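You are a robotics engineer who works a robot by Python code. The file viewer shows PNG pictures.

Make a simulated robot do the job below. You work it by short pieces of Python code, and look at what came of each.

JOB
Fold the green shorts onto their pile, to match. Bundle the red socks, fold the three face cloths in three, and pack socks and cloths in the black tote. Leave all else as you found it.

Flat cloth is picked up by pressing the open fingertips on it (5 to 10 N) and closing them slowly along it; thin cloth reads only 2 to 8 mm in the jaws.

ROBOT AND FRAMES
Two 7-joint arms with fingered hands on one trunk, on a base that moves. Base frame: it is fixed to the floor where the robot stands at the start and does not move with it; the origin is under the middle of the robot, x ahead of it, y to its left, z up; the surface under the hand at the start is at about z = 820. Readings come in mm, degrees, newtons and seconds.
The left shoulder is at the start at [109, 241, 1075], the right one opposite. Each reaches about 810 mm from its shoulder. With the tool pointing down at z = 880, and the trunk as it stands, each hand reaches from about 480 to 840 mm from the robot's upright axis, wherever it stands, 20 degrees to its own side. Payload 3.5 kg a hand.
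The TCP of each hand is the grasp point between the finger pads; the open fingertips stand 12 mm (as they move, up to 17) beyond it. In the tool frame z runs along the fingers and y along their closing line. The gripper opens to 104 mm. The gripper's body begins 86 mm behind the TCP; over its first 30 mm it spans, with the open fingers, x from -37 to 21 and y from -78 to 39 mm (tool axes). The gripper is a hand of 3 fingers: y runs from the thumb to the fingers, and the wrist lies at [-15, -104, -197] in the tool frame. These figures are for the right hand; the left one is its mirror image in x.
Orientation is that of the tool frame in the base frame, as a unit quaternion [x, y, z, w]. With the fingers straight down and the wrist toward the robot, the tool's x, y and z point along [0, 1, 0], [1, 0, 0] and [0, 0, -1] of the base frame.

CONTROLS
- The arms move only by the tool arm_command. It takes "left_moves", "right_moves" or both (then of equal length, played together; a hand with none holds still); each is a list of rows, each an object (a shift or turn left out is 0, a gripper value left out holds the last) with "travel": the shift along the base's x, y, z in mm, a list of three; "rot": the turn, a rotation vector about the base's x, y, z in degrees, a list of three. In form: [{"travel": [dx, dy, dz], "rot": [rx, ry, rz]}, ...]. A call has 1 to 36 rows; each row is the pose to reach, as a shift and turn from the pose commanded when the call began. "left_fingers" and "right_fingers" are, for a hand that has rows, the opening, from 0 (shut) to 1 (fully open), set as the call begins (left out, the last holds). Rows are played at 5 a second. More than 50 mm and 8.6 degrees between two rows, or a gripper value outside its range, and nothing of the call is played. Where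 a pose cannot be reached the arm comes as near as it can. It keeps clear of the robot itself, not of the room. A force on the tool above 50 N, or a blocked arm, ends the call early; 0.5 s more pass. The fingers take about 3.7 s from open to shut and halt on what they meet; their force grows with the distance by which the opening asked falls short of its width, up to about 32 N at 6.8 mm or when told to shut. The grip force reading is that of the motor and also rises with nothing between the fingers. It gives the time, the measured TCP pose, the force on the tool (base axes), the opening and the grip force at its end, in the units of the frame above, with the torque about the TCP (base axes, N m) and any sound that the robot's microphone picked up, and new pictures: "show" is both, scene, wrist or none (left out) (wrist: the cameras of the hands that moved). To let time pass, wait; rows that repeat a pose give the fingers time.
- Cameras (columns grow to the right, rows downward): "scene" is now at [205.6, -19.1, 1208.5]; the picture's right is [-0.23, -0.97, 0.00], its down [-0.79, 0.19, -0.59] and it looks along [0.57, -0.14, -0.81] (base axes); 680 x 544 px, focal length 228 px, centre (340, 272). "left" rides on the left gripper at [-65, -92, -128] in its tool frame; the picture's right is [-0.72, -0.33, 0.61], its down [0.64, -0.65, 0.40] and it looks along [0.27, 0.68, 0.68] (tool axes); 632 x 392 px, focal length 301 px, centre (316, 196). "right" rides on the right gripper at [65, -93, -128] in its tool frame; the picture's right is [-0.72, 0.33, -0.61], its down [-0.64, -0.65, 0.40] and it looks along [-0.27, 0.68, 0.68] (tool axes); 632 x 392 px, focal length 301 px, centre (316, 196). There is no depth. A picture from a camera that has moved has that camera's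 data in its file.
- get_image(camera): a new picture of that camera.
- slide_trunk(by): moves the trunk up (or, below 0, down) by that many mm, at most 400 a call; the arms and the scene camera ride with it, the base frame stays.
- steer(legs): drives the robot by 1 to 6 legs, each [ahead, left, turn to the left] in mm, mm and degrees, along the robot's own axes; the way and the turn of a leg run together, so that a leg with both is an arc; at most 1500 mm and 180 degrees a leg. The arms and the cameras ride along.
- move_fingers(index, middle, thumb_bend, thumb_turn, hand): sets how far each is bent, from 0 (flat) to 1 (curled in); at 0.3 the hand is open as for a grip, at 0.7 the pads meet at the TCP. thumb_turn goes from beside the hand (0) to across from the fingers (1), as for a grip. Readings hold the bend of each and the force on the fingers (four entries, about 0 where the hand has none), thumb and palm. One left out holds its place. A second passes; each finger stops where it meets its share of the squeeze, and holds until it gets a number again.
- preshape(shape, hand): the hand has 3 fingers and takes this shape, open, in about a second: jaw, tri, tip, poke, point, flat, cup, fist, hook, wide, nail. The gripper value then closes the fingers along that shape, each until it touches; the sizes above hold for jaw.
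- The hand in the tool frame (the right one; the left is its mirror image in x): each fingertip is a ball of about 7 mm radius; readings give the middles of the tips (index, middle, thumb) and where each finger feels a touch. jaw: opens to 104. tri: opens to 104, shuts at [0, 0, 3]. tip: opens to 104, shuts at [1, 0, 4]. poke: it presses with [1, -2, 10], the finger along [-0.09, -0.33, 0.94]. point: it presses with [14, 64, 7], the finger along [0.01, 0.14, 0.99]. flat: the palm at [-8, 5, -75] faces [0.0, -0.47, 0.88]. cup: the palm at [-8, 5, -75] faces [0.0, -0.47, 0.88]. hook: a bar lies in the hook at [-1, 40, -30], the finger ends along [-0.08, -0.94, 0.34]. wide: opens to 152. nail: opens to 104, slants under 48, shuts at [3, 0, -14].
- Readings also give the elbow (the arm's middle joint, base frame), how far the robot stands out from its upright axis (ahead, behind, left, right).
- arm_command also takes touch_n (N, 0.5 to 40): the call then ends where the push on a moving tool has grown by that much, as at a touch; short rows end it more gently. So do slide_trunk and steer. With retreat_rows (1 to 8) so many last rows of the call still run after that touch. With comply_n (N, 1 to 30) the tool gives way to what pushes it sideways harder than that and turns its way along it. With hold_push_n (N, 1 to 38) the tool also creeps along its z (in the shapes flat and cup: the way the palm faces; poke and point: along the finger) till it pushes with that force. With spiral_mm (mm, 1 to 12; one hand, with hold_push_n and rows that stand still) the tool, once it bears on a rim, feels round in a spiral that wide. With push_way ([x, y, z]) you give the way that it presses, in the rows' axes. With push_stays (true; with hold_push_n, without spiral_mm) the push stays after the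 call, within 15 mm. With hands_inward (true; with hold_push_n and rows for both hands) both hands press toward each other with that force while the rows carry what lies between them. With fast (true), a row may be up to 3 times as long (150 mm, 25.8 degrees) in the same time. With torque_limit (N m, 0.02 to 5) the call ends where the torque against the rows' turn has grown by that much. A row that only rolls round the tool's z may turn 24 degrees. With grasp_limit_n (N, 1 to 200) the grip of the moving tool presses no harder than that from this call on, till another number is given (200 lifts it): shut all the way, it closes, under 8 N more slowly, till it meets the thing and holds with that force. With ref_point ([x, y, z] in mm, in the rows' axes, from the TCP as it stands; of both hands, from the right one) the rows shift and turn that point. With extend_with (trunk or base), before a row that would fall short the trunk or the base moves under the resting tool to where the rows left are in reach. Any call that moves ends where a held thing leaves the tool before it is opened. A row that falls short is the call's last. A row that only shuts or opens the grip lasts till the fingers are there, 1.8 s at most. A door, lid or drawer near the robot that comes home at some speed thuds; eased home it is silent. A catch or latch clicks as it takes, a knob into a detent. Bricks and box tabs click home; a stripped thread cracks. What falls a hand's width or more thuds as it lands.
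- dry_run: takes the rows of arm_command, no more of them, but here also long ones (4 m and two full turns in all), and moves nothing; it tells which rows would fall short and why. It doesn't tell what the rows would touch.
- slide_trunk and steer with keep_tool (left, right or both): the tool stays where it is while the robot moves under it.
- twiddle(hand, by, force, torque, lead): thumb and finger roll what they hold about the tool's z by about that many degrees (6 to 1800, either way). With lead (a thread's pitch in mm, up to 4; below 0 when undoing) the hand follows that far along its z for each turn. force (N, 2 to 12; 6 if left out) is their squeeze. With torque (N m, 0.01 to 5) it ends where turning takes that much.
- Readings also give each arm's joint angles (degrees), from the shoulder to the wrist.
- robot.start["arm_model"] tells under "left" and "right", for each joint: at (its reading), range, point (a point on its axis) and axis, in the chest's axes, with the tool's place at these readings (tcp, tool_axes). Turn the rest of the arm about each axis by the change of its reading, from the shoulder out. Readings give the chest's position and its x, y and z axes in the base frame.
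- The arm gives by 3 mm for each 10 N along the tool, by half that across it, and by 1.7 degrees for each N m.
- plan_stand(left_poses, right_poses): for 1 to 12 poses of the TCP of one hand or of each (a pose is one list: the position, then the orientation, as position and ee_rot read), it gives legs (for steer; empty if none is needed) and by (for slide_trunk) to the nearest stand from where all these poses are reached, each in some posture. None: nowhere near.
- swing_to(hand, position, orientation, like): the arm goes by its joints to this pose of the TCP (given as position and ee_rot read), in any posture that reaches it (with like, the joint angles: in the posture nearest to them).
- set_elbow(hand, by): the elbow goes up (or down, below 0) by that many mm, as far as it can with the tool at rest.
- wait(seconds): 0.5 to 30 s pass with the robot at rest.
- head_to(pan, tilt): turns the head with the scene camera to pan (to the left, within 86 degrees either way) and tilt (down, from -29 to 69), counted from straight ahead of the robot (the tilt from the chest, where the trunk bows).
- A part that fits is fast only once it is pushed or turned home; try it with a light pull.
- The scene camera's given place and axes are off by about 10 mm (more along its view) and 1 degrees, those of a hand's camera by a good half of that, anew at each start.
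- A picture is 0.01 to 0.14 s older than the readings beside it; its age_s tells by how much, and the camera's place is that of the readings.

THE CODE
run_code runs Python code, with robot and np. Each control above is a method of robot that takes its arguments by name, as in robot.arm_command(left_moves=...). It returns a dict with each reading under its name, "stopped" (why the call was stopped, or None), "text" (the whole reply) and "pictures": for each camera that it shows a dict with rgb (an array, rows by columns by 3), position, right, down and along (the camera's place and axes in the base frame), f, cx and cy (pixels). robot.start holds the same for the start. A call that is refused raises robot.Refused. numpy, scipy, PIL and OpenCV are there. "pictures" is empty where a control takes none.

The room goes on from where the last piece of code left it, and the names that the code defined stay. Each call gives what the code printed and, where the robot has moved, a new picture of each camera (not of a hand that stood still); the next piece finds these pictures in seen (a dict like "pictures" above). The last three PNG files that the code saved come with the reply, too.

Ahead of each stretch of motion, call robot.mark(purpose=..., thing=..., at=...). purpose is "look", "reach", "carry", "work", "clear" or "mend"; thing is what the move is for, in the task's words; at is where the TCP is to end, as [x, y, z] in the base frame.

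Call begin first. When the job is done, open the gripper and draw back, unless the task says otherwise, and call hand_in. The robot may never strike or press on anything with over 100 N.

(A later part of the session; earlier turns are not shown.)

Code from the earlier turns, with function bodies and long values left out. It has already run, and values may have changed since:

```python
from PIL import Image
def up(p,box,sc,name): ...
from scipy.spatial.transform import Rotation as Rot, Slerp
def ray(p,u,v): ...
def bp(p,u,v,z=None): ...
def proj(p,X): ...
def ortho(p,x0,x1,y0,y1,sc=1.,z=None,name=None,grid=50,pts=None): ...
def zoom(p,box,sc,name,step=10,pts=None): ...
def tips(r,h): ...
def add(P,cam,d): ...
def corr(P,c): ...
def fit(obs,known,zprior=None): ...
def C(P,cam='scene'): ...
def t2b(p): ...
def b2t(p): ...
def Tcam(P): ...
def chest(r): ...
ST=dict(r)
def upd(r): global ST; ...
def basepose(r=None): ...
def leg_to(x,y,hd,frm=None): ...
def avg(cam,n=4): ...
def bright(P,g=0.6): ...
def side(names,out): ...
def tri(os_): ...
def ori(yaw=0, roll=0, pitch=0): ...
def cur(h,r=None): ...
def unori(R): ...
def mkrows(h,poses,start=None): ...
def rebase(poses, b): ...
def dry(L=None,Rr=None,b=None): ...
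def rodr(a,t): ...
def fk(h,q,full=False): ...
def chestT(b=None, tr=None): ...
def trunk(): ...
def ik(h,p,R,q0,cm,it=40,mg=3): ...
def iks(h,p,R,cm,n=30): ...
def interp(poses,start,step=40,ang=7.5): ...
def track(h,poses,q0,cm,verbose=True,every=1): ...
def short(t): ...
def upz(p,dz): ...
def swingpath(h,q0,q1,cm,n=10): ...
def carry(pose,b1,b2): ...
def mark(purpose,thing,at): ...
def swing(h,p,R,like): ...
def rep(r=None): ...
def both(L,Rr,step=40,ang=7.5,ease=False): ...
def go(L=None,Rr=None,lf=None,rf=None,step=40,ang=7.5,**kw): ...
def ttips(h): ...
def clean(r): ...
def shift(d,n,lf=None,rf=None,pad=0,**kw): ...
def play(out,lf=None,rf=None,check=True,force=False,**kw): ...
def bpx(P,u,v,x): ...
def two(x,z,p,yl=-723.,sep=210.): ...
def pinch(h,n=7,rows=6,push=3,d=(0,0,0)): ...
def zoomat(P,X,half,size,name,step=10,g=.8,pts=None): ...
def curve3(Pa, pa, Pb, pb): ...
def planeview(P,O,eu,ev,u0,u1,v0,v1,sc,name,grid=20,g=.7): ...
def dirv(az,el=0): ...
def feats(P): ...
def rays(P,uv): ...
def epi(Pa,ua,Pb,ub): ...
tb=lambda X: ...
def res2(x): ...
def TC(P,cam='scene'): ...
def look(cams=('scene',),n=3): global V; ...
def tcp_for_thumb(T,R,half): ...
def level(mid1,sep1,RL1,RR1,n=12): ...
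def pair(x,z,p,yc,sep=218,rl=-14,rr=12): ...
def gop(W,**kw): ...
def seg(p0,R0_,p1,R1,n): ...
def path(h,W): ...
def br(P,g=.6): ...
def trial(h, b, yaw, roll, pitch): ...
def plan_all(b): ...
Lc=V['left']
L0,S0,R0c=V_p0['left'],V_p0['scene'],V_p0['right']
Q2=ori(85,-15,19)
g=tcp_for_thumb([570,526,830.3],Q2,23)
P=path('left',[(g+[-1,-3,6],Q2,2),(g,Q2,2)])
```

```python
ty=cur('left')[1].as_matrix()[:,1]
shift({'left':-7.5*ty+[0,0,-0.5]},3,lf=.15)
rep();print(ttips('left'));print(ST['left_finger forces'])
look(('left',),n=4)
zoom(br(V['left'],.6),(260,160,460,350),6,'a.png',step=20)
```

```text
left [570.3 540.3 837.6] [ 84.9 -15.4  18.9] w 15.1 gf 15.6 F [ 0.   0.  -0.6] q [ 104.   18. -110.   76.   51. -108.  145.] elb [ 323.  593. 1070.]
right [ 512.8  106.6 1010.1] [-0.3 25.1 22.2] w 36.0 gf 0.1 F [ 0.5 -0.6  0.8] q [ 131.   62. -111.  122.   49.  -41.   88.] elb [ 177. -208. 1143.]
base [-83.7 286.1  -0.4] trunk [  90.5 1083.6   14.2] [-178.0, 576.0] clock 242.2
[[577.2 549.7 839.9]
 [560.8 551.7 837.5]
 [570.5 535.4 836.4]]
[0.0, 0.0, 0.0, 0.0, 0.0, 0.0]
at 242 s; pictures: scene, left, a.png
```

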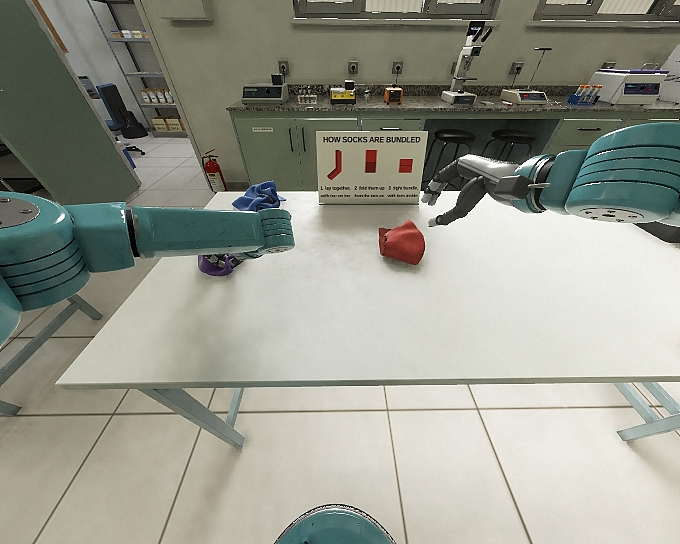

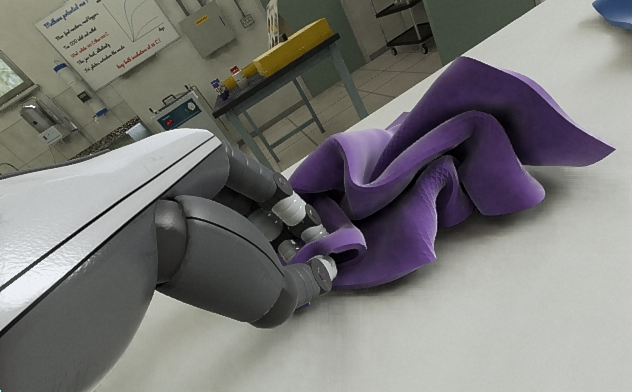

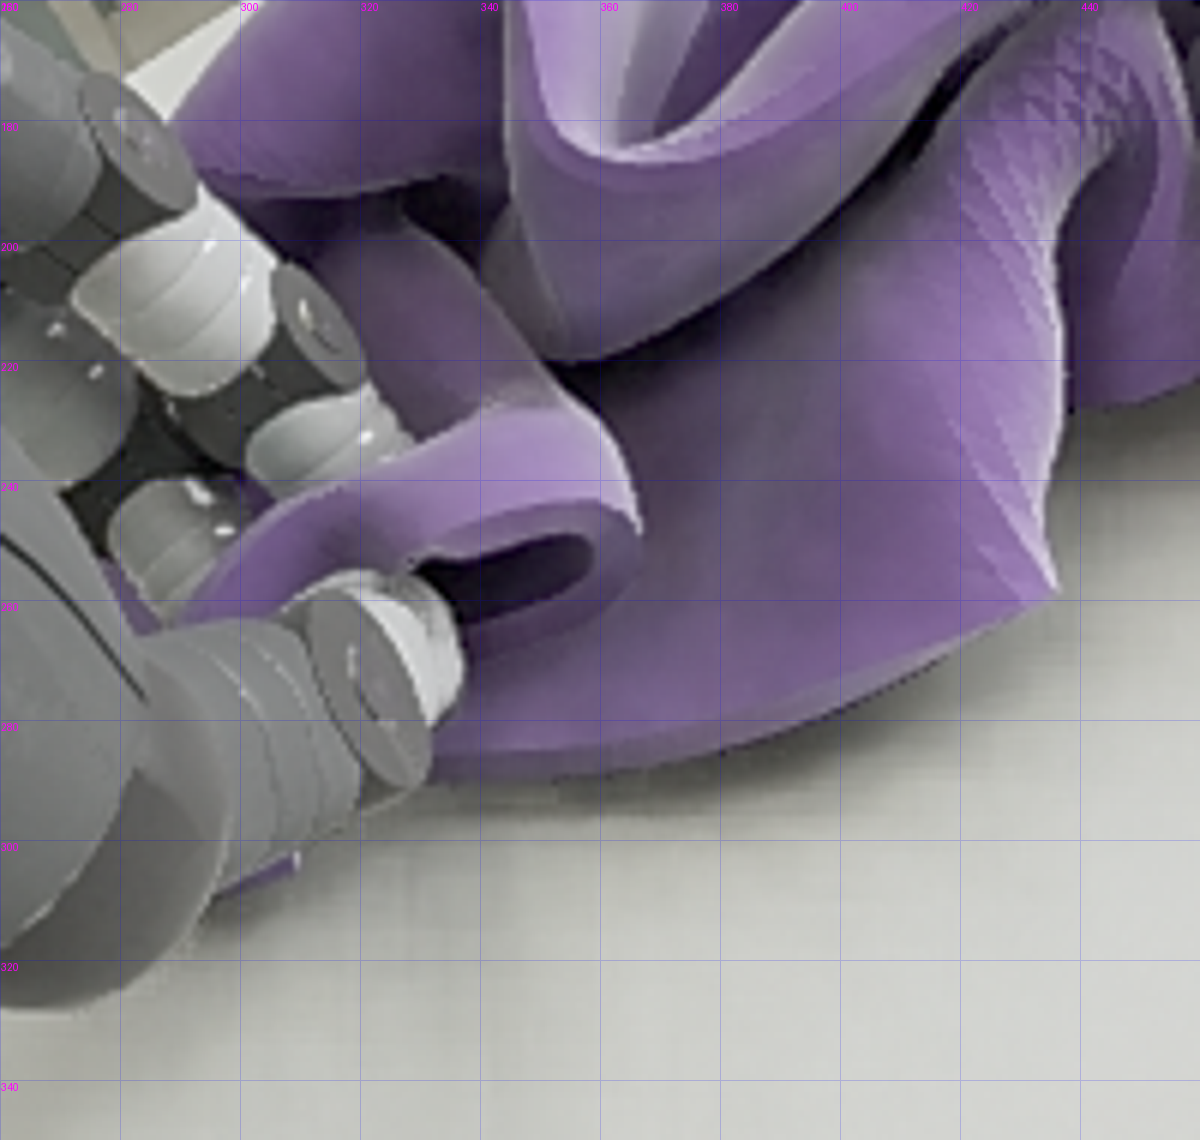

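```python
r=robot.get_image(camera='left')
print(r['text'][:1500])
print({k:v for k,v in ST.items() if k.startswith('left')})
```

```text
taken
{'left_position': [736.4, 273.6, 837.6], 'left_ee_rot': [0.259, 0.943, 0.126, 0.168], 'left_ft_force': [0.0, 0.0, -0.6], 'left_torque': [0.1, -0.11, 0.03], 'left_width': 15.1, 'left_gripper_force': 15.6, 'left_shape': 'jaw', 'left_bend': [0.7, 0.7, 0.65, 1.0], 'left_finger forces': [0.0, 0.0, 0.0, 0.0, 0.0, 0.0], 'left_fingertips': [[-5.6, 10.2, 2.6], [11.0, 9.9, 0.6], [-0.7, -5.0, -0.3]], 'left_joint angles': [104.5, 17.8, -110.3, 75.7, 50.6, -107.9, 145.4], 'left_elbow': [529.0, 419.0, 1070.0], "left joints allow a turn about the tool's z of": [120.0, -70.0]}
at 242 s; pictures: none, as the robot has not moved
```

```python
p0,R0_=cur('left');pr,Rr_=cur('right')
top=np.array([486,316,1250.])
mark('carry','purple face cloth',top)
Lp=path('left',[(p0,R0_,3),(p0+[-8,-15,90],ori(72,-10,25),3),(top,ori(0,0,50),13)])
Rp=path('right',[(pr,Rr_,8),([505,150,1062],ori(0,70,0),11)])
play({'left':Lp,'right':Rp},lf=0)
rep();print(ttips('left'))
look(('scene','left','right'),n=3)
Image.fromarray(br(V['scene'],.8)['rgb'].astype(np.uint8)).crop((200,0,480,300)).resize((1008,1080),Image.BICUBIC).save('a.png')
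```

```text
left [ 485.5  315.5 1250.1] [ 0.3  0.1 50.1] w 2.2 gf 31.8 F [ 1.9 -0.3 -1.7] q [151.  21. -96. 110.  48. -86.  93.] elb [ 227.  607. 1292.]
right [ 505.   150.8 1061.9] [-0.3 69.7  0.3] w 36.0 gf 0.1 F [ 0.8 -0.9  1.1] q [117.  64. -99. 109. 118. -18.  55.] elb [ 180. -213. 1110.]
base [-83.7 286.1  -0.4] trunk [  90.3 1084.1   14.2] [-178.0, 576.0] clock 247.2
[[ 495.1  310.5 1255.5]
 [ 489.5  326.7 1251.9]
 [ 483.5  311.4 1245.8]]
at 248 s; pictures: scene, right, left, a.png
```

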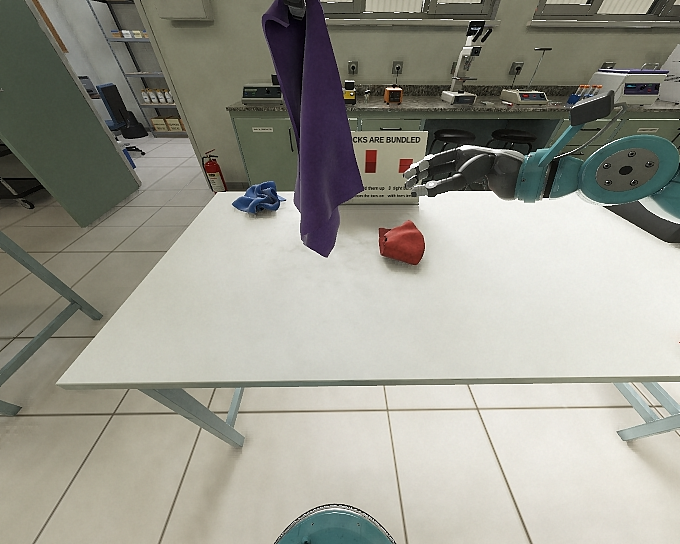

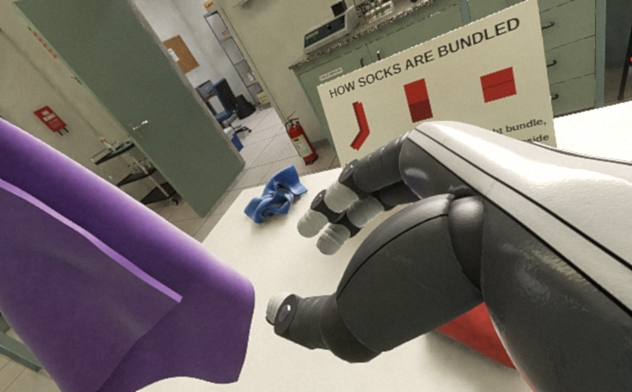

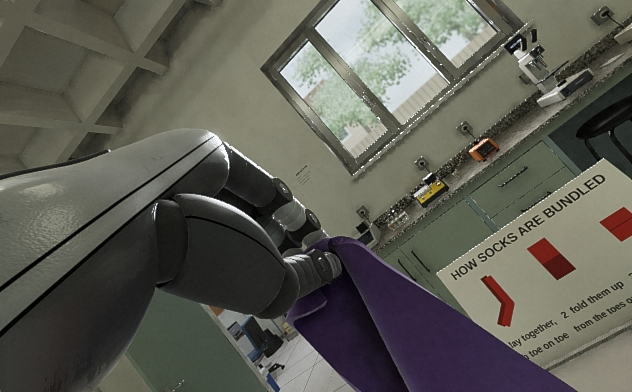

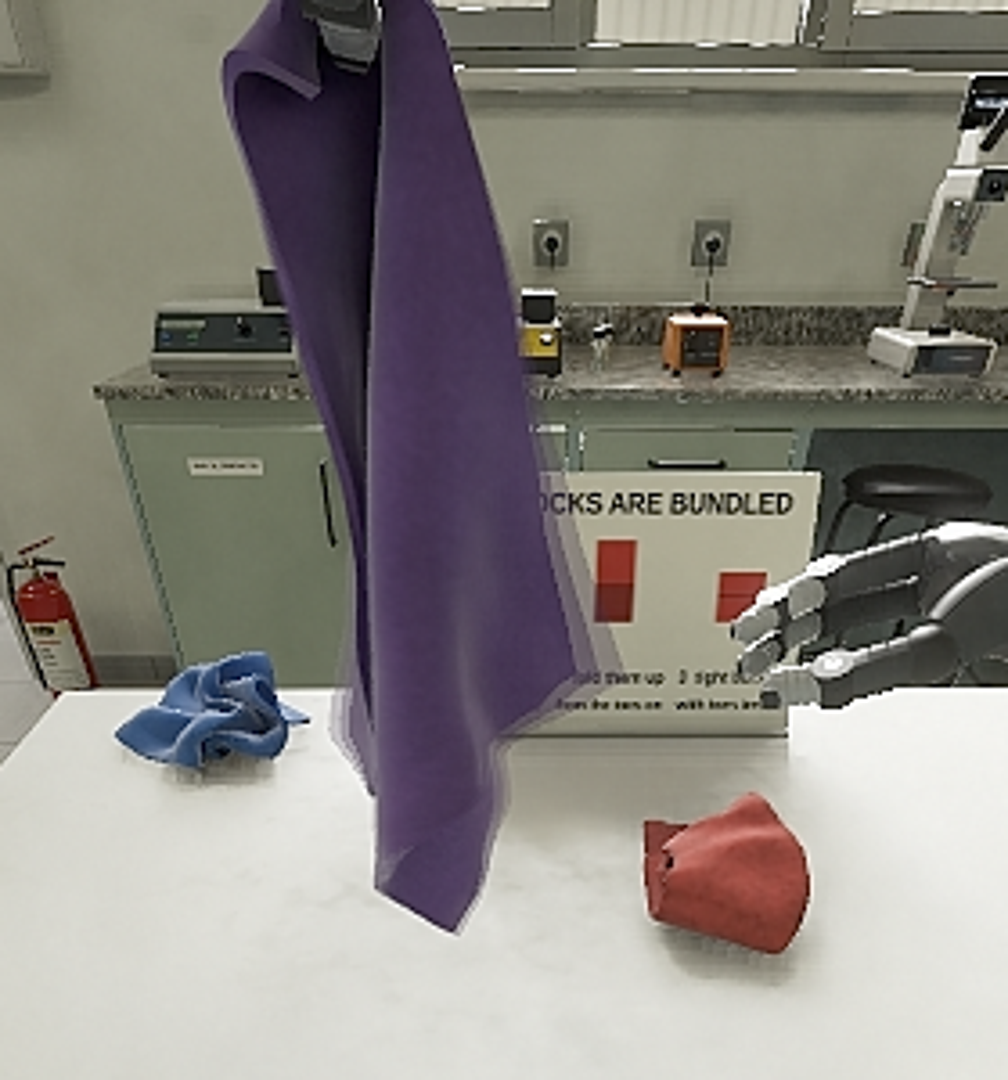

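```python
import time
time.sleep(1.5)
look(('scene','left','right'),n=2)
zoom(br(V['scene'],.7),(240,0,400,280),4,'a.png',step=20)
zoom(br(V['left'],.5),(240,180,520,392),4,'b.png',step=20)
zoom(br(V['right'],.8),(0,100,330,392),3.5,'c.png',step=20)
```

```text
at 251 s; pictures: a.png, b.png, c.png
```

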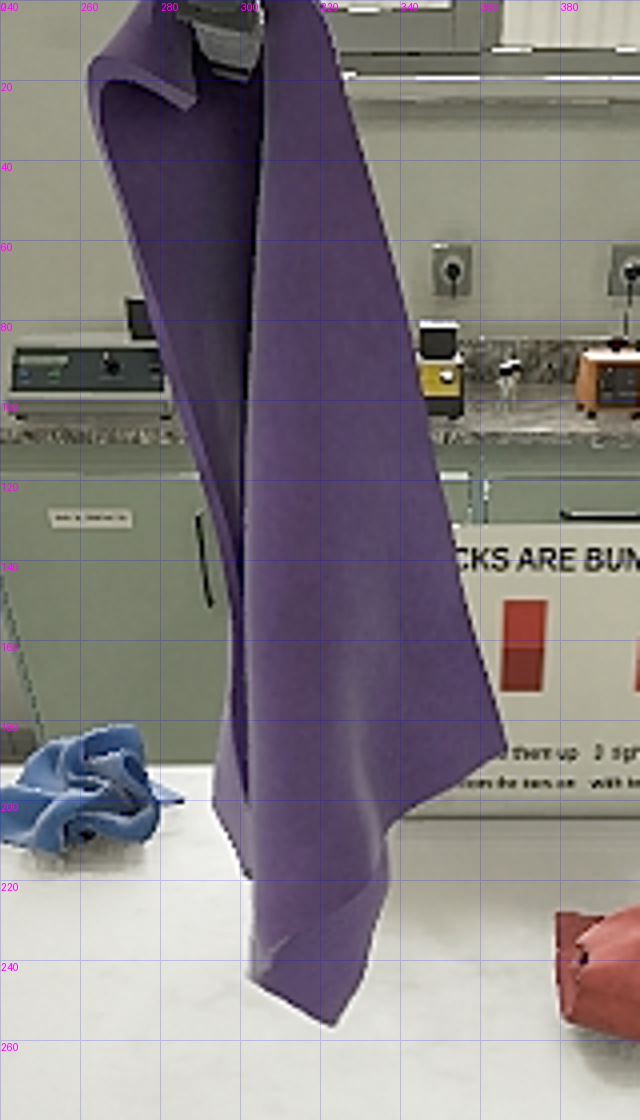

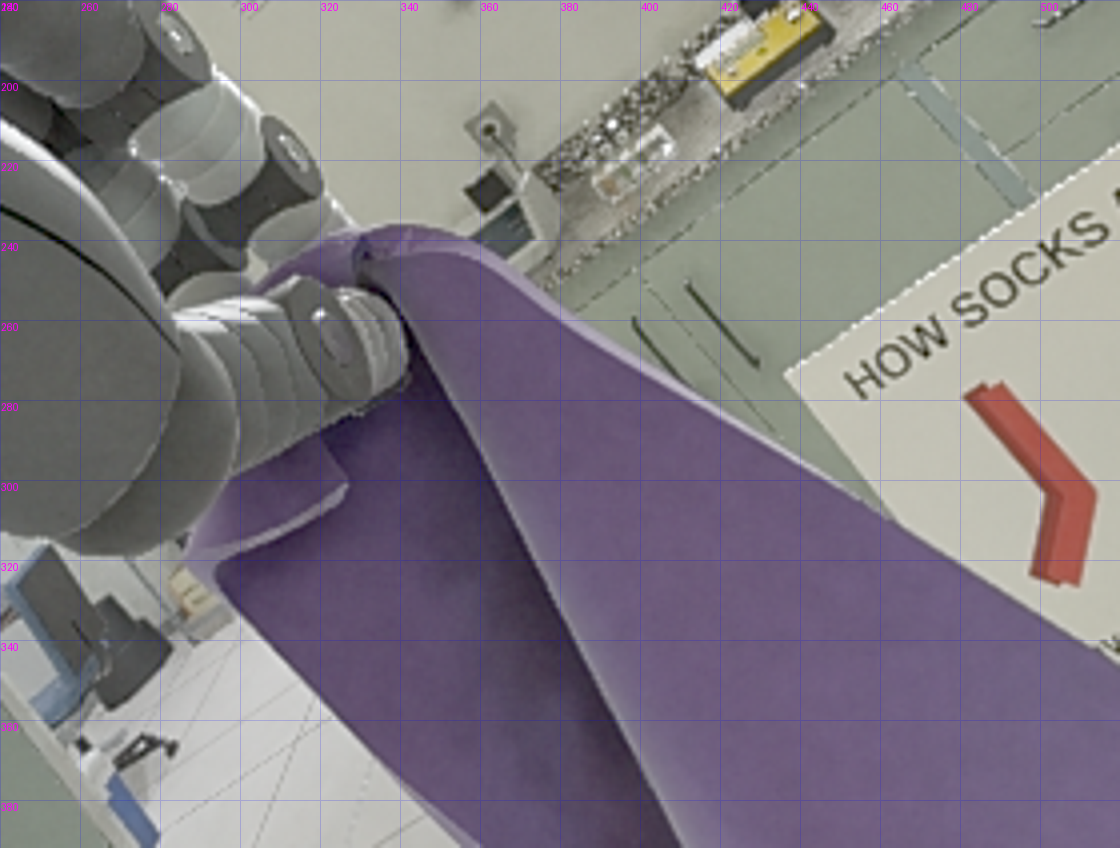

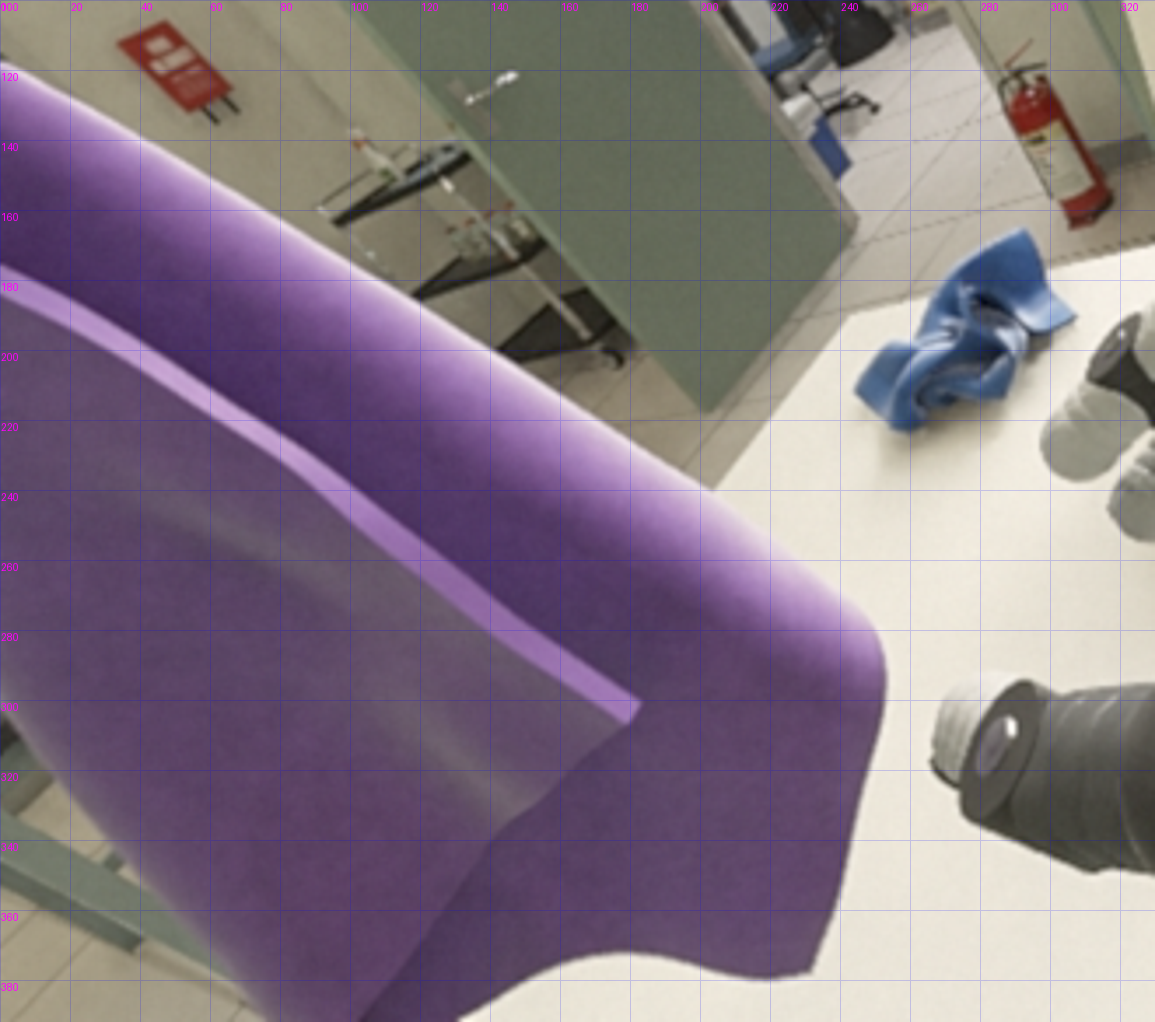

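```python
S,Rc=V['scene'],V['right']
D,_e=tri([(S,(367,187)),(Rc,(181,303))]);print(D,_e)
e1=curve3(Rc,[(140,275),(100,242),(60,213),(10,185)],S,[(367,187),(358,155),(351,128),(342,92),(332,52)]);print(e1)
e2=curve3(Rc,[(162,320),(143,337),(125,362),(105,390)],S,[(367,187),(352,196),(338,205),(335,215),(325,226),(305,240)]);print(e2)
for X in (e1[1,:3],e2[0,:3],e2[1,:3]): v=X-D;print(v/np.linalg.norm(v),np.linalg.norm(v))
print(np.linalg.norm(D-cur('left')[0]))
```

```text
[ 476.4  228.8 1066.3] [1.414386751902407, 3.3944257592583504]
[[ 475.9  238.  1091.3    0.2]
 [ 478.5  247.4 1117.3    0.2]
 [ 479.1  254.8 1140.2    0.2]
 [ 476.6  262.4 1163.2    0.3]]
[[ 472.   264.8 1047.3    0.1]
 [ 459.6  273.5 1046.5    0.1]
 [ 443.8  276.6 1044.5    0.1]
 [ 427.9  286.6 1038.6    0.2]]
[0.  0.3 0.9] 54.40776478548026
[-0.1  0.9 -0.5] 40.93328606014616
[-0.3  0.9 -0.4] 51.73022719380147
203.4771442966252
at 251 s; pictures: none, as the robot has not moved
```

```python
G=np.array([475,247,1074.5]);QR=ori(0,74,0)
mark('reach','purple face cloth',G)
play({'right':path('right',[([477,208,1080],QR,3),(G,QR,3)])})
print(ttips('right'))
look(('scene','right'),n=2)
zoom(br(V['scene'],.7),(320,140,420,230),9,'a.png',step=20)
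zoom(br(V['right'],.8),(180,160,400,360),4.5,'c.png',step=20)
```

```text
[[ 499.5  252.6 1079.7]
 [ 499.2  248.1 1062.8]
 [ 448.9  248.8 1074.2]]
at 254 s; pictures: scene, right, a.png, c.png
```

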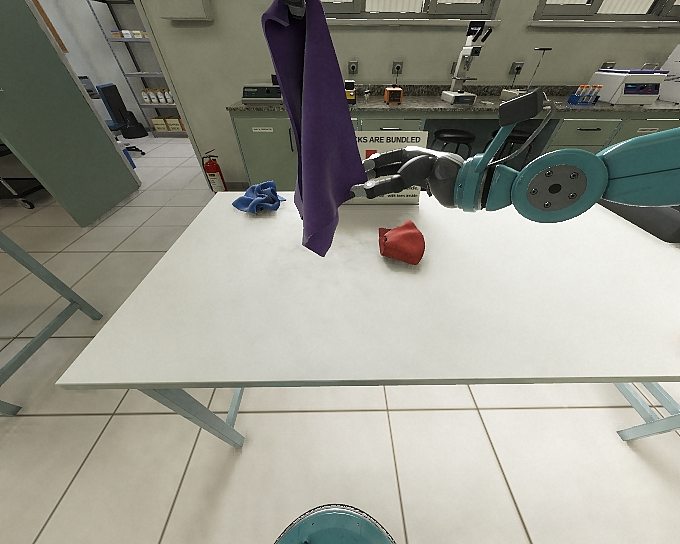

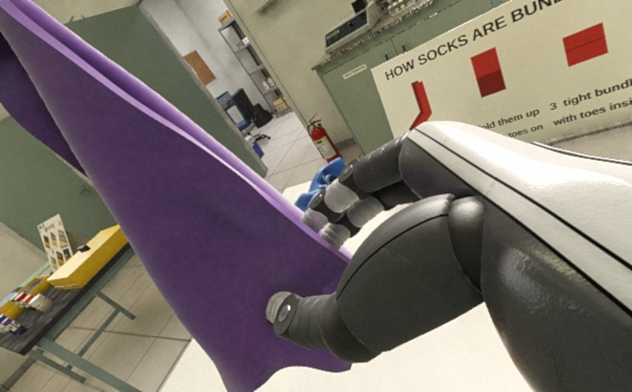

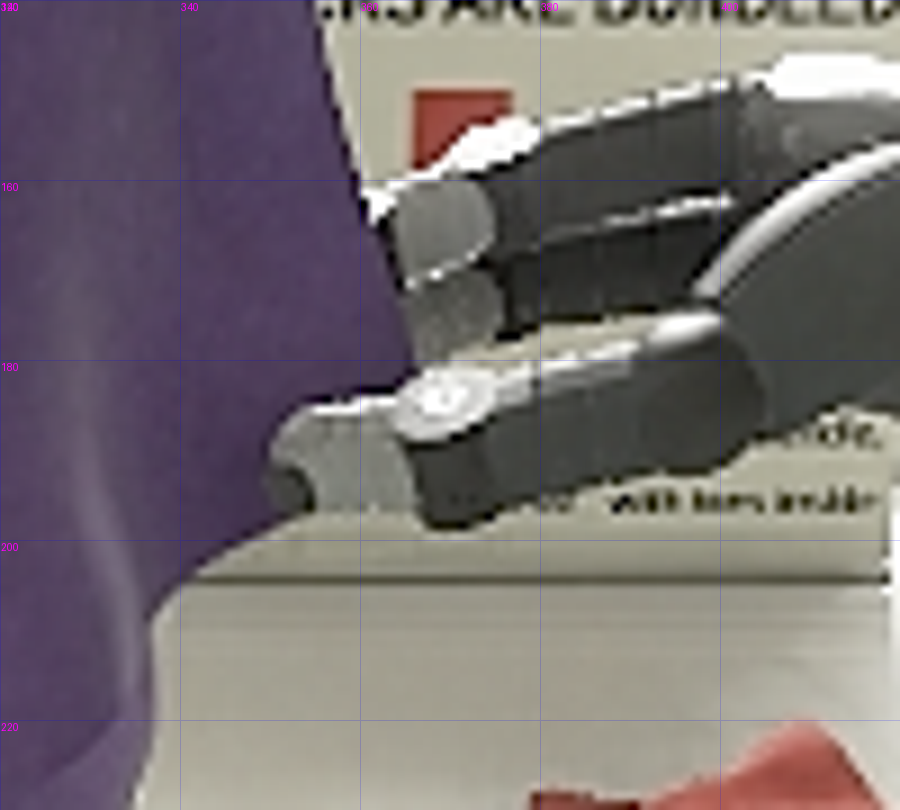

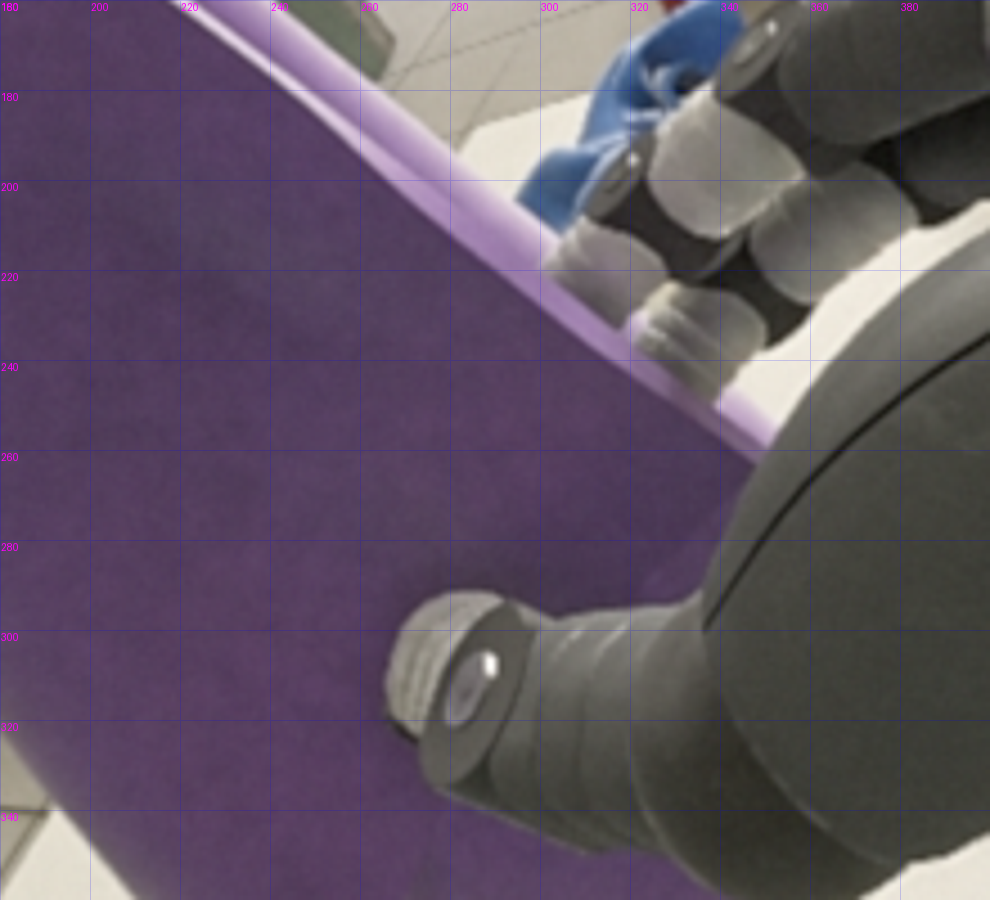

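```python
def swap(mid1,v1,RL1,RR1,n=14,slack=10):
    (pl,Rl),(pr,Rr)=cur('left'),cur('right');m0=(pl+pr)/2;v0=pl-pr;s0=np.linalg.norm(v0);v1=np.array(v1,float);s1=np.linalg.norm(v1)
    a0=np.arctan2(v0[2],v0[1]);a1=np.arctan2(v1[2],v1[1]);L=[];R=[]
    for j in range(1,n+1):
        t=j/n;t=t*t*(3-2*t)*.5+t*.5
        a=a0+(a1-a0)*t;s=s0+(s1-s0)*t-slack*np.sin(np.pi*t);x=v0[0]+(v1[0]-v0[0])*t;r=np.sqrt(s*s-x*x)
        v=np.array([x,r*np.cos(a),r*np.sin(a)]);m=m0+(np.array(mid1)-m0)*t
        L.append((m+v/2,Rot.from_rotvec((RL1*Rl.inv()).as_rotvec()*t)*Rl));R.append((m-v/2,Rot.from_rotvec((RR1*Rr.inv()).as_rotvec()*t)*Rr))
    return {'left':L,'right':R}
out=swap([482,285,1155],[-8,80,-158],ori(0,-68,0),ori(0,0,50),n=15)
print(short(dry(out['left'],out['right'])))
track('left',out['left'],ST['left_joint angles'],chestT(),every=5);track('right',out['right'],ST['right_joint angles'],chestT(),every=5)
mark('reach','purple face cloth',cur('right')[0])
shift({'right':[0,0,0]},2,rf=0)
rep()
```

```text
right hand would fall short: row 4, 5, 6, 7, 8, 9, 10, 11, 12, 13, 14, 15 (row 4: joint 3, 5 at its end (1 is at the shoulder); short by 6.0 mm and 3.
l 0 [ 485.4  323.  1245.6] [ 2.  -3.7 48.3] [150.5  23.4 -94.6 111.5  49.1 -84.8  93.7] err 0 0 elb [ 227.8  619.7 1285.5]
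l 5 [ 482.8  365.3 1188.3] [  8.7 -29.6  31.3] [139.4  43.4 -88.8 120.1  56.5 -68.2  99.7] err 0 0 elb [ 222.1  712.7 1216.7]
l 10 [ 479.7  356.  1108.2] [  5.4 -54.4  10.4] [121.4  54.8 -87.3 121.1  62.8 -41.4 106.1] err 0 0 elb [ 215.2  756.3 1138.3]
l 14 [ 478.  325. 1076.] [  0. -68.  -0.] [111.8  53.4 -87.8 117.2  67.3 -26.3 108.3] err 0 0 elb [ 228.3  751.1 1106.7]
r 0 [ 474.8  239.6 1078.5] [-1.1 71.6  1.6] [ 153.4   41.  -143.   119.4  132.2   15.2   62.9] err 0 0 elb [ 198.5 -139.6 1244.6]
r 5 [ 478.7  199.9 1130.9] [-8.3 49.3 18. ] [ 163.3   41.4 -144.   114.2  161.     6.9   18.3] err 26 11 elb [ 166.9 -141.6 1270.3]
r 10 [ 483.4  212.3 1205.1] [-7.5 20.6 39.4] [ 167.    34.7 -144.   107.3  161.    14.3   -4.5] err 66 26 elb [ 163.5 -112.6 1297. ]
r 14 [ 486.  245. 1234.] [ 0. -0. 50.] [ 167.    35.7 -144.   119.3  161.    41.4  -28.6] err 71 34 elb [ 162.3 -116.8 1294.7]
left [ 485.8  315.5 1250.1] [ 0.3  0.1 50.1] w 2.2 gf 31.7 F [ 2.1 -0.3 -1.5] q [151.  21. -96. 110.  48. -86.  93.] elb [ 227.  607. 1291.]
right [ 474.5  246.8 1074.6] [ 0.2 74.3 -0.2] w 0.0 gf 32.4 F [ 0.9 -0.9  1.4] q [ 149.   43. -139.  118.  130.   14.   65.] elb [ 208. -145. 1228.]
base [-83.7 286.1  -0.4] trunk [  90.5 1083.7   14.2] [-178.0, 576.0] clock 256.2
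at 256 s; pictures: scene, right
```

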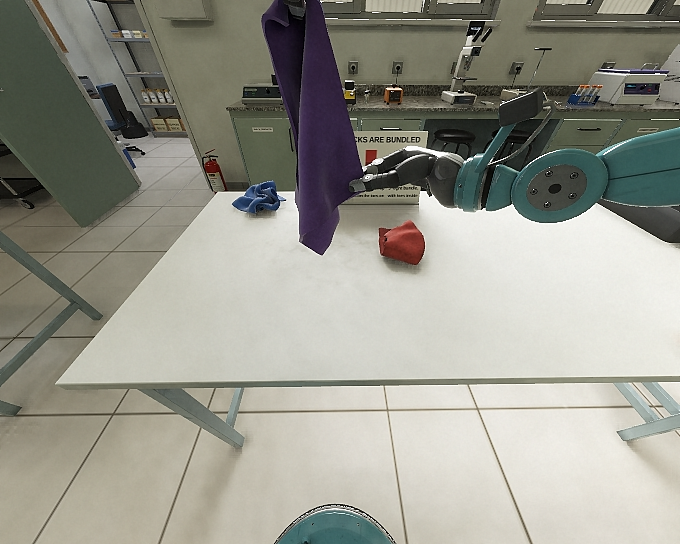

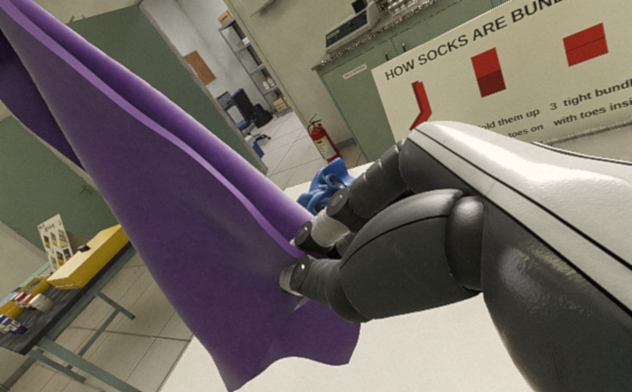

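```python
p,R=cur('right');cm=chestT()
sol=iks('right',p,R,cm,n=120)
sol=sorted(sol,key=lambda s:s[1][3][2])
for q,pts,m in sol[::3]: print(np.round(q),np.round(pts[3]),round(m))
print(robot.dry_run(right_moves=mkrows('right',out['right']))['text'])
```

```text
[ 54.  -1.  -1. 118.  49. -89.  63.] [241.  53. 866.] 22
[ 54.   4.  -5. 118.  52. -84.  67.] [241.  24. 867.] 26
[ 54.  -9.   5. 118.  45. -95.  58.] [240.  91. 869.] 14
[ 56.  14. -11. 118.  56. -76.  74.] [241. -23. 877.] 26
[ 60.  27. -22. 118.  61. -63.  82.] [239. -83. 907.] 26
[  63.   33.  -29.  118. -117.   57.  -94.] [ 238. -110.  928.] 26
[ 66.  37. -33. 118.  64. -53.  88.] [ 237. -123.  942.] 26
[  69.   41.  -38.  118. -115.   48.  -89.] [ 235. -137.  959.] 26
[ 79.  47. -51. 118.  66. -39.  97.] [ 232. -162. 1000.] 26
[  86.   51.  -60.  118. -115.   33.  -79.] [ 229. -172. 1026.] 26
[108.  55. -88. 118.  59. -20. 117.] [ 223. -184. 1093.] 26
[115.  54. -97. 118.  54. -16. 125.] [ 220. -184. 1114.] 26
[ -59.  126.   77.  118. -132.   13.  -47.] [ 219. -182. 1130.] 7
[ 128.   53. -111.  118. -146.   11.  -31.] [ 217. -178. 1150.] 18
[ -52.  128.   68.  118. -149.   10.  -27.] [ 216. -178. 1153.] 14
[-49. 128.  65. 118.  24.  -9. 160.] [ 216. -176. 1159.] 12
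[-48. 129.  63. 118.  19.  -9. 167.] [ 215. -175. 1164.] 5
[-48. 129.  63. 118.  18.  -9. 168.] [ 215. -174. 1165.] 4
[-47. 129.  62. 118.  17.  -9. 169.] [ 215. -174. 1166.] 3
[ 138.   49. -125.  118.  -11.   -9. -160.] [ 213. -167. 1186.] 12
[-40. 132.  53. 118. 161.   9.  28.] [ 212. -164. 1192.] 3
[ 140.   48. -127.  118.  161.    9.   29.] [ 212. -164. 1192.] 3
[ 140.   48. -127.  118.  160.    9.   30.] [ 212. -164. 1193.] 4
[ 141.   48. -128.  118.  -23.   -9. -147.] [ 212. -163. 1195.] 19
[-38. 133.  51. 118. 153.  10.  37.] [ 211. -162. 1198.] 11
[ -36.  134.   48.  118.  -35.  -11. -134.] [ 211. -158. 1206.] 13
[-35. 134.  47. 118. 141.  11.  51.] [ 210. -155. 1210.] 13
[ -32.  137.   42.  118.  -49.  -14. -117.] [ 209. -147. 1225.] 10
[-30. 139.  39. 118. 126.  16.  69.] [ 207. -140. 1235.] 8
[-25. 144.  32. 118. -61. -22. -99.] [ 204. -120. 1259.] 3
right hand would fall short: row 4, 5, 6, 7, 8, 9, 10, 11, 12, 13, 14, 15 (row 4: joint 3, 5 at its end (1 is at the shoulder); short by 6.0 mm and 3.0 degrees; the last pose is in reach with the trunk moved by 50.0 mm; with extend_with the robot looks for a place from which the rows are in reach)
right fingertips at the last pose, as now bent (base frame): [[550.0, 39.0, 1233.0], [539.0, 23.0, 1230.0], [541.0, 36.0, 1226.0]]
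at 257 s; pictures: scene
```

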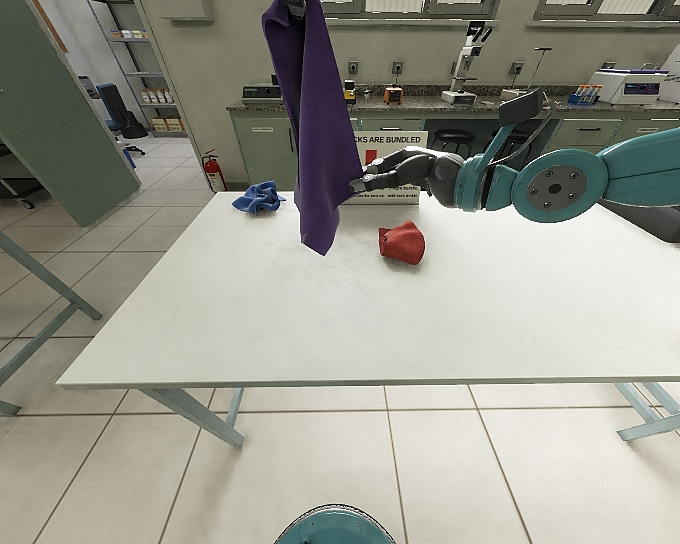

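```python
cm=chestT();q0=np.array(ST['right_joint angles'],float)
def fkT(h,q,cm):
    P,A=fk(h,q)[:2];c,M=cm;return M@P+c,Rot.from_matrix(M@A)
pf,Rf=fkT('right',q0,cm);pc,Rc_=cur('right');print(pf-pc,np.degrees((Rf*Rc_.inv()).magnitude()))
def jpath(h,qs,ns):
    q0=np.array(ST[h+'_joint angles'],float);pf,Rf=fkT(h,q0,cm);pc,Rc_=cur(h);out=[]
    for q1,n in zip(qs,ns):
        for j in range(1,n+1):
            p,R=fkT(h,q0+(np.array(q1)-q0)*j/n,cm);out.append((p+pc-pf,Rc_*Rf.inv()*R))
        q0=np.array(q1,float)
    return out
for tp in ([486,235,1234],[500,200,1230]):
  for Q in (ori(0,0,50),ori(0,15,45)):
    for seed in ([130,40,-80,112,55,-70,95],[110,45,-60,112,55,-70,85]):
        q1,e,a,pts=ik('right',tp,Q,seed,cm)
        P=jpath('right',[q1],[16])
        print(tp,unori(Q),np.round(q1),round(e),np.round(pts[3]),short(dry(None,P))[:110])
for p,R in P[::2]: print(np.round(p),unori(R))
```

```text
[ 0.4 -0.   0.8] 0.133308470735398
[486, 235, 1234] [ 0.  0. 50.] [143.  25. -89. 115.  42. -90.  89.] 0 [ 247.  -58. 1257.] right hand would fall short: row 13, 14, 15, 16 (row 13: the arm would meet the other arm; short by 9.0 mm and
[486, 235, 1234] [ 0.  0. 50.] [131.  24. -75. 115.  35. -98.  79.] 0 [ 280.  -51. 1213.] right hand would fall short: row 13, 14, 15, 16 (row 13: the arm would meet the other arm; short by 33.0 mm an
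[486, 235, 1234] [ 0. 15. 45.] [138.  34. -83. 117.  47. -77.  89.] 0 [ 244. -101. 1229.] every row is in reach
[486, 235, 1234] [ 0. 15. 45.] [125.  31. -68. 117.  41. -85.  80.] 0 [ 276.  -89. 1184.] every row is in reach
[500, 200, 1230] [ 0.  0. 50.] [141.  32. -89. 117.  41. -87.  86.] 0 [ 242.  -90. 1242.] every row is in reach
[500, 200, 1230] [ 0.  0. 50.] [128.  30. -74. 117.  34. -94.  77.] 0 [ 273.  -83. 1197.] every row is in reach
[500, 200, 1230] [ 0. 15. 45.] [136.  40. -83. 117.  46. -72.  85.] 0 [ 234. -128. 1213.] every row is in reach
[500, 200, 1230] [ 0. 15. 45.] [122.  37. -66. 117.  42. -81.  77.] 0 [ 265. -117. 1169.] every row is in reach
[ 454.  267. 1070.] [ 6.1 69.7  1. ]
[ 422.  291. 1061.] [15.9 59.3  3.5]
[ 405.  301. 1055.] [22.7 47.9  6.5]
[ 407.  301. 1057.] [26.4 36.5 10.5]
[ 423.  295. 1072.] [27.  25.9 15.9]
[ 447.  281. 1103.] [24.6 17.3 23.1]
[ 473.  258. 1148.] [18.8 12.  31.7]
[ 493.  223. 1202.] [ 8.  12.1 40.8]
at 257 s; pictures: scene
```

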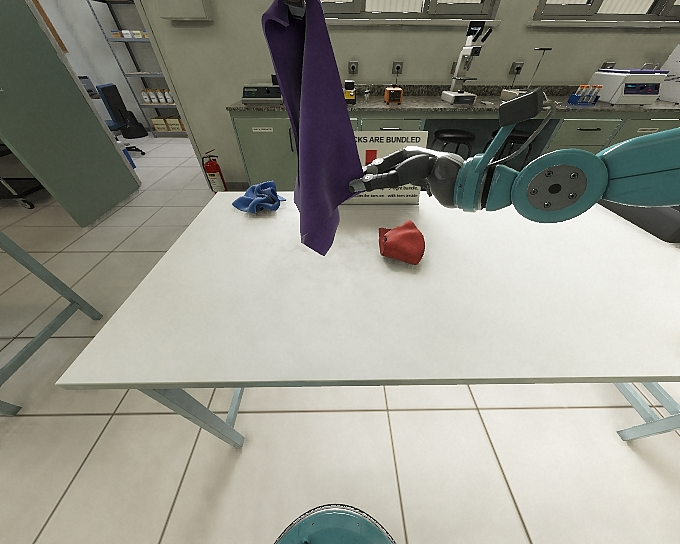

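```python
def swap2(yb,dx,dy,n=16):
    o=swap([490,265,1152],[-8,80,-158],ori(0,-68,0),ori(0,8,46),n=n)
    for j in range(n):
        t=(j+1)/n;w=np.sin(np.pi*t**0.65)
        d=np.array([dx,dy,0])*w
        o['right'][j]=(o['right'][j][0]+d,Rot.from_euler('z',yb*w,degrees=True)*o['right'][j][1])
        o['left'][j]=(o['left'][j][0]+d,o['left'][j][1])
    return o
for yb,dx,dy in ((10,0,20),(15,0,30),(20,0,30),(15,-20,40),(22,-20,40),(28,-30,50)):
    o=swap2(yb,dx,dy)
    q,w=track('right',o['right'],ST['right_joint angles'],cm,verbose=False)
    print(yb,dx,dy,np.round(q),round(w),short(dry(o['left'],o['right']))[:150])
```

```text
10 0 20 [ 167.   27. -117.  115.   54.  -61.  105.] 1 every row is in reach
15 0 30 [ 167.   27. -117.  115.   54.  -61.  105.] 0 every row is in reach
20 0 30 [ 155.   31. -103.  115.   51.  -71.   97.] 0 every row is in reach
15 -20 40 [ 167.   33. -144.  108.  161.   23.  -16.] 210 every row is in reach
22 -20 40 [ 156.   31. -104.  115.   51.  -70.   97.] 0 every row is in reach
28 -30 50 [151.  32. -99. 115.  50. -74.  95.] 0 every row is in reach
at 257 s; pictures: scene
```

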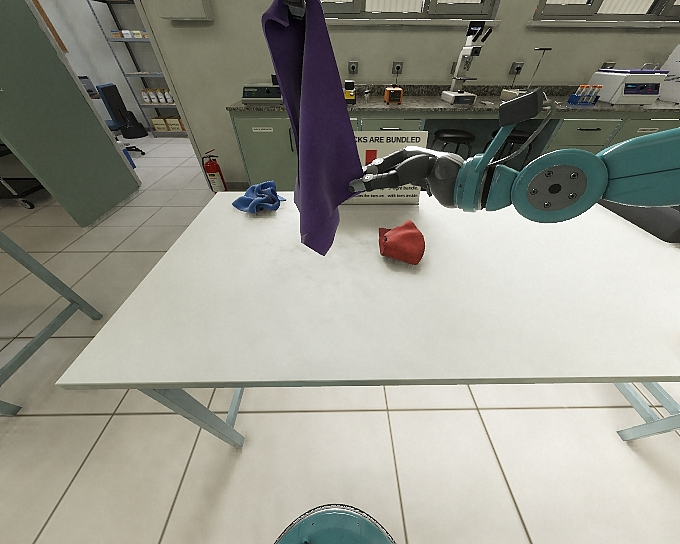

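```python
o=swap2(22,0,35)
mark('carry','purple face cloth',o['right'][-1][0])
play(o)
rep()
time.sleep(1)
look(('scene','left','right'),n=2)
zoom(br(V['scene'],.7),(240,0,440,280),4,'a.png',step=20)
zoom(br(V['left'],.5),(220,140,520,392),4,'b.png',step=20)
```

```text
Traceback (most recent call last):
  File "code112", line 3, in <module>
    play(o)
    ~~~~^^^
  File "code21", line 20, in play
    r=upd(robot.arm_command(**a,**kw))
          ~~~~~~~~~~~~~~~~~^^^^^^^^^^
Refused: row 1 steps farther than a row can; nothing moved
at 257 s; pictures: scene
```

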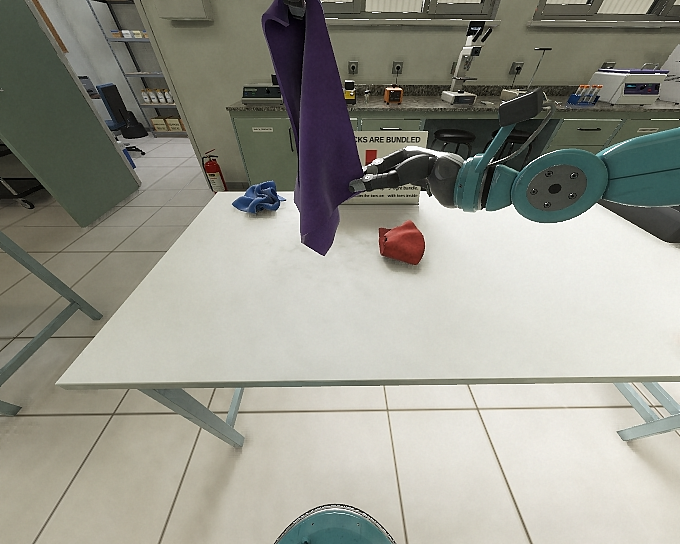

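```python
def refine(o,maxd=42,maxa=7.8):
    st={h:cur(h) for h in o};out={h:[] for h in o};n=len(next(iter(o.values())))
    for i in range(n):
        k=1
        for h in o:
            p,R=o[h][i];k=max(k,int(np.ceil(max(np.linalg.norm(np.array(p)-st[h][0])/maxd,np.degrees((R*st[h][1].inv()).magnitude())/maxa))))
        for h in o:
            out[h]+=seg(st[h][0],st[h][1],o[h][i][0],o[h][i][1],k);st[h]=(np.array(o[h][i][0],float),o[h][i][1])
    return out
o=refine(swap2(22,0,35,n=17));print(len(o['left']))
mark('carry','purple face cloth',o['right'][-1][0])
play(o)
rep()
time.sleep(1)
look(('scene','left','right'),n=2)
zoom(br(V['scene'],.7),(240,0,440,280),4,'a.png',step=20)
zoom(br(V['left'],.5),(220,140,520,392),4,'b.png',step=20)
```

```text
18
left [ 485.9  304.8 1073. ] [ -0.1 -68.    0.2] w 1.8 gf 31.9 F [ 1.1 -1.8 -1.2] q [111.  49. -88. 115.  63. -27. 112.] elb [ 244.  736. 1106.]
right [ 493.6  224.4 1231.5] [ 0.3  7.6 46.1] w 0.0 gf 32.0 F [ 0.4 -0.4 -0.2] q [150.  32. -98. 115.  49. -74.  94.] elb [ 215.  -89. 1273.]
base [-83.7 286.1  -0.4] trunk [  89.9 1084.5   14.2] [-178.0, 576.0] clock 260.8
at 262 s; pictures: scene, right, left, a.png, b.png
```

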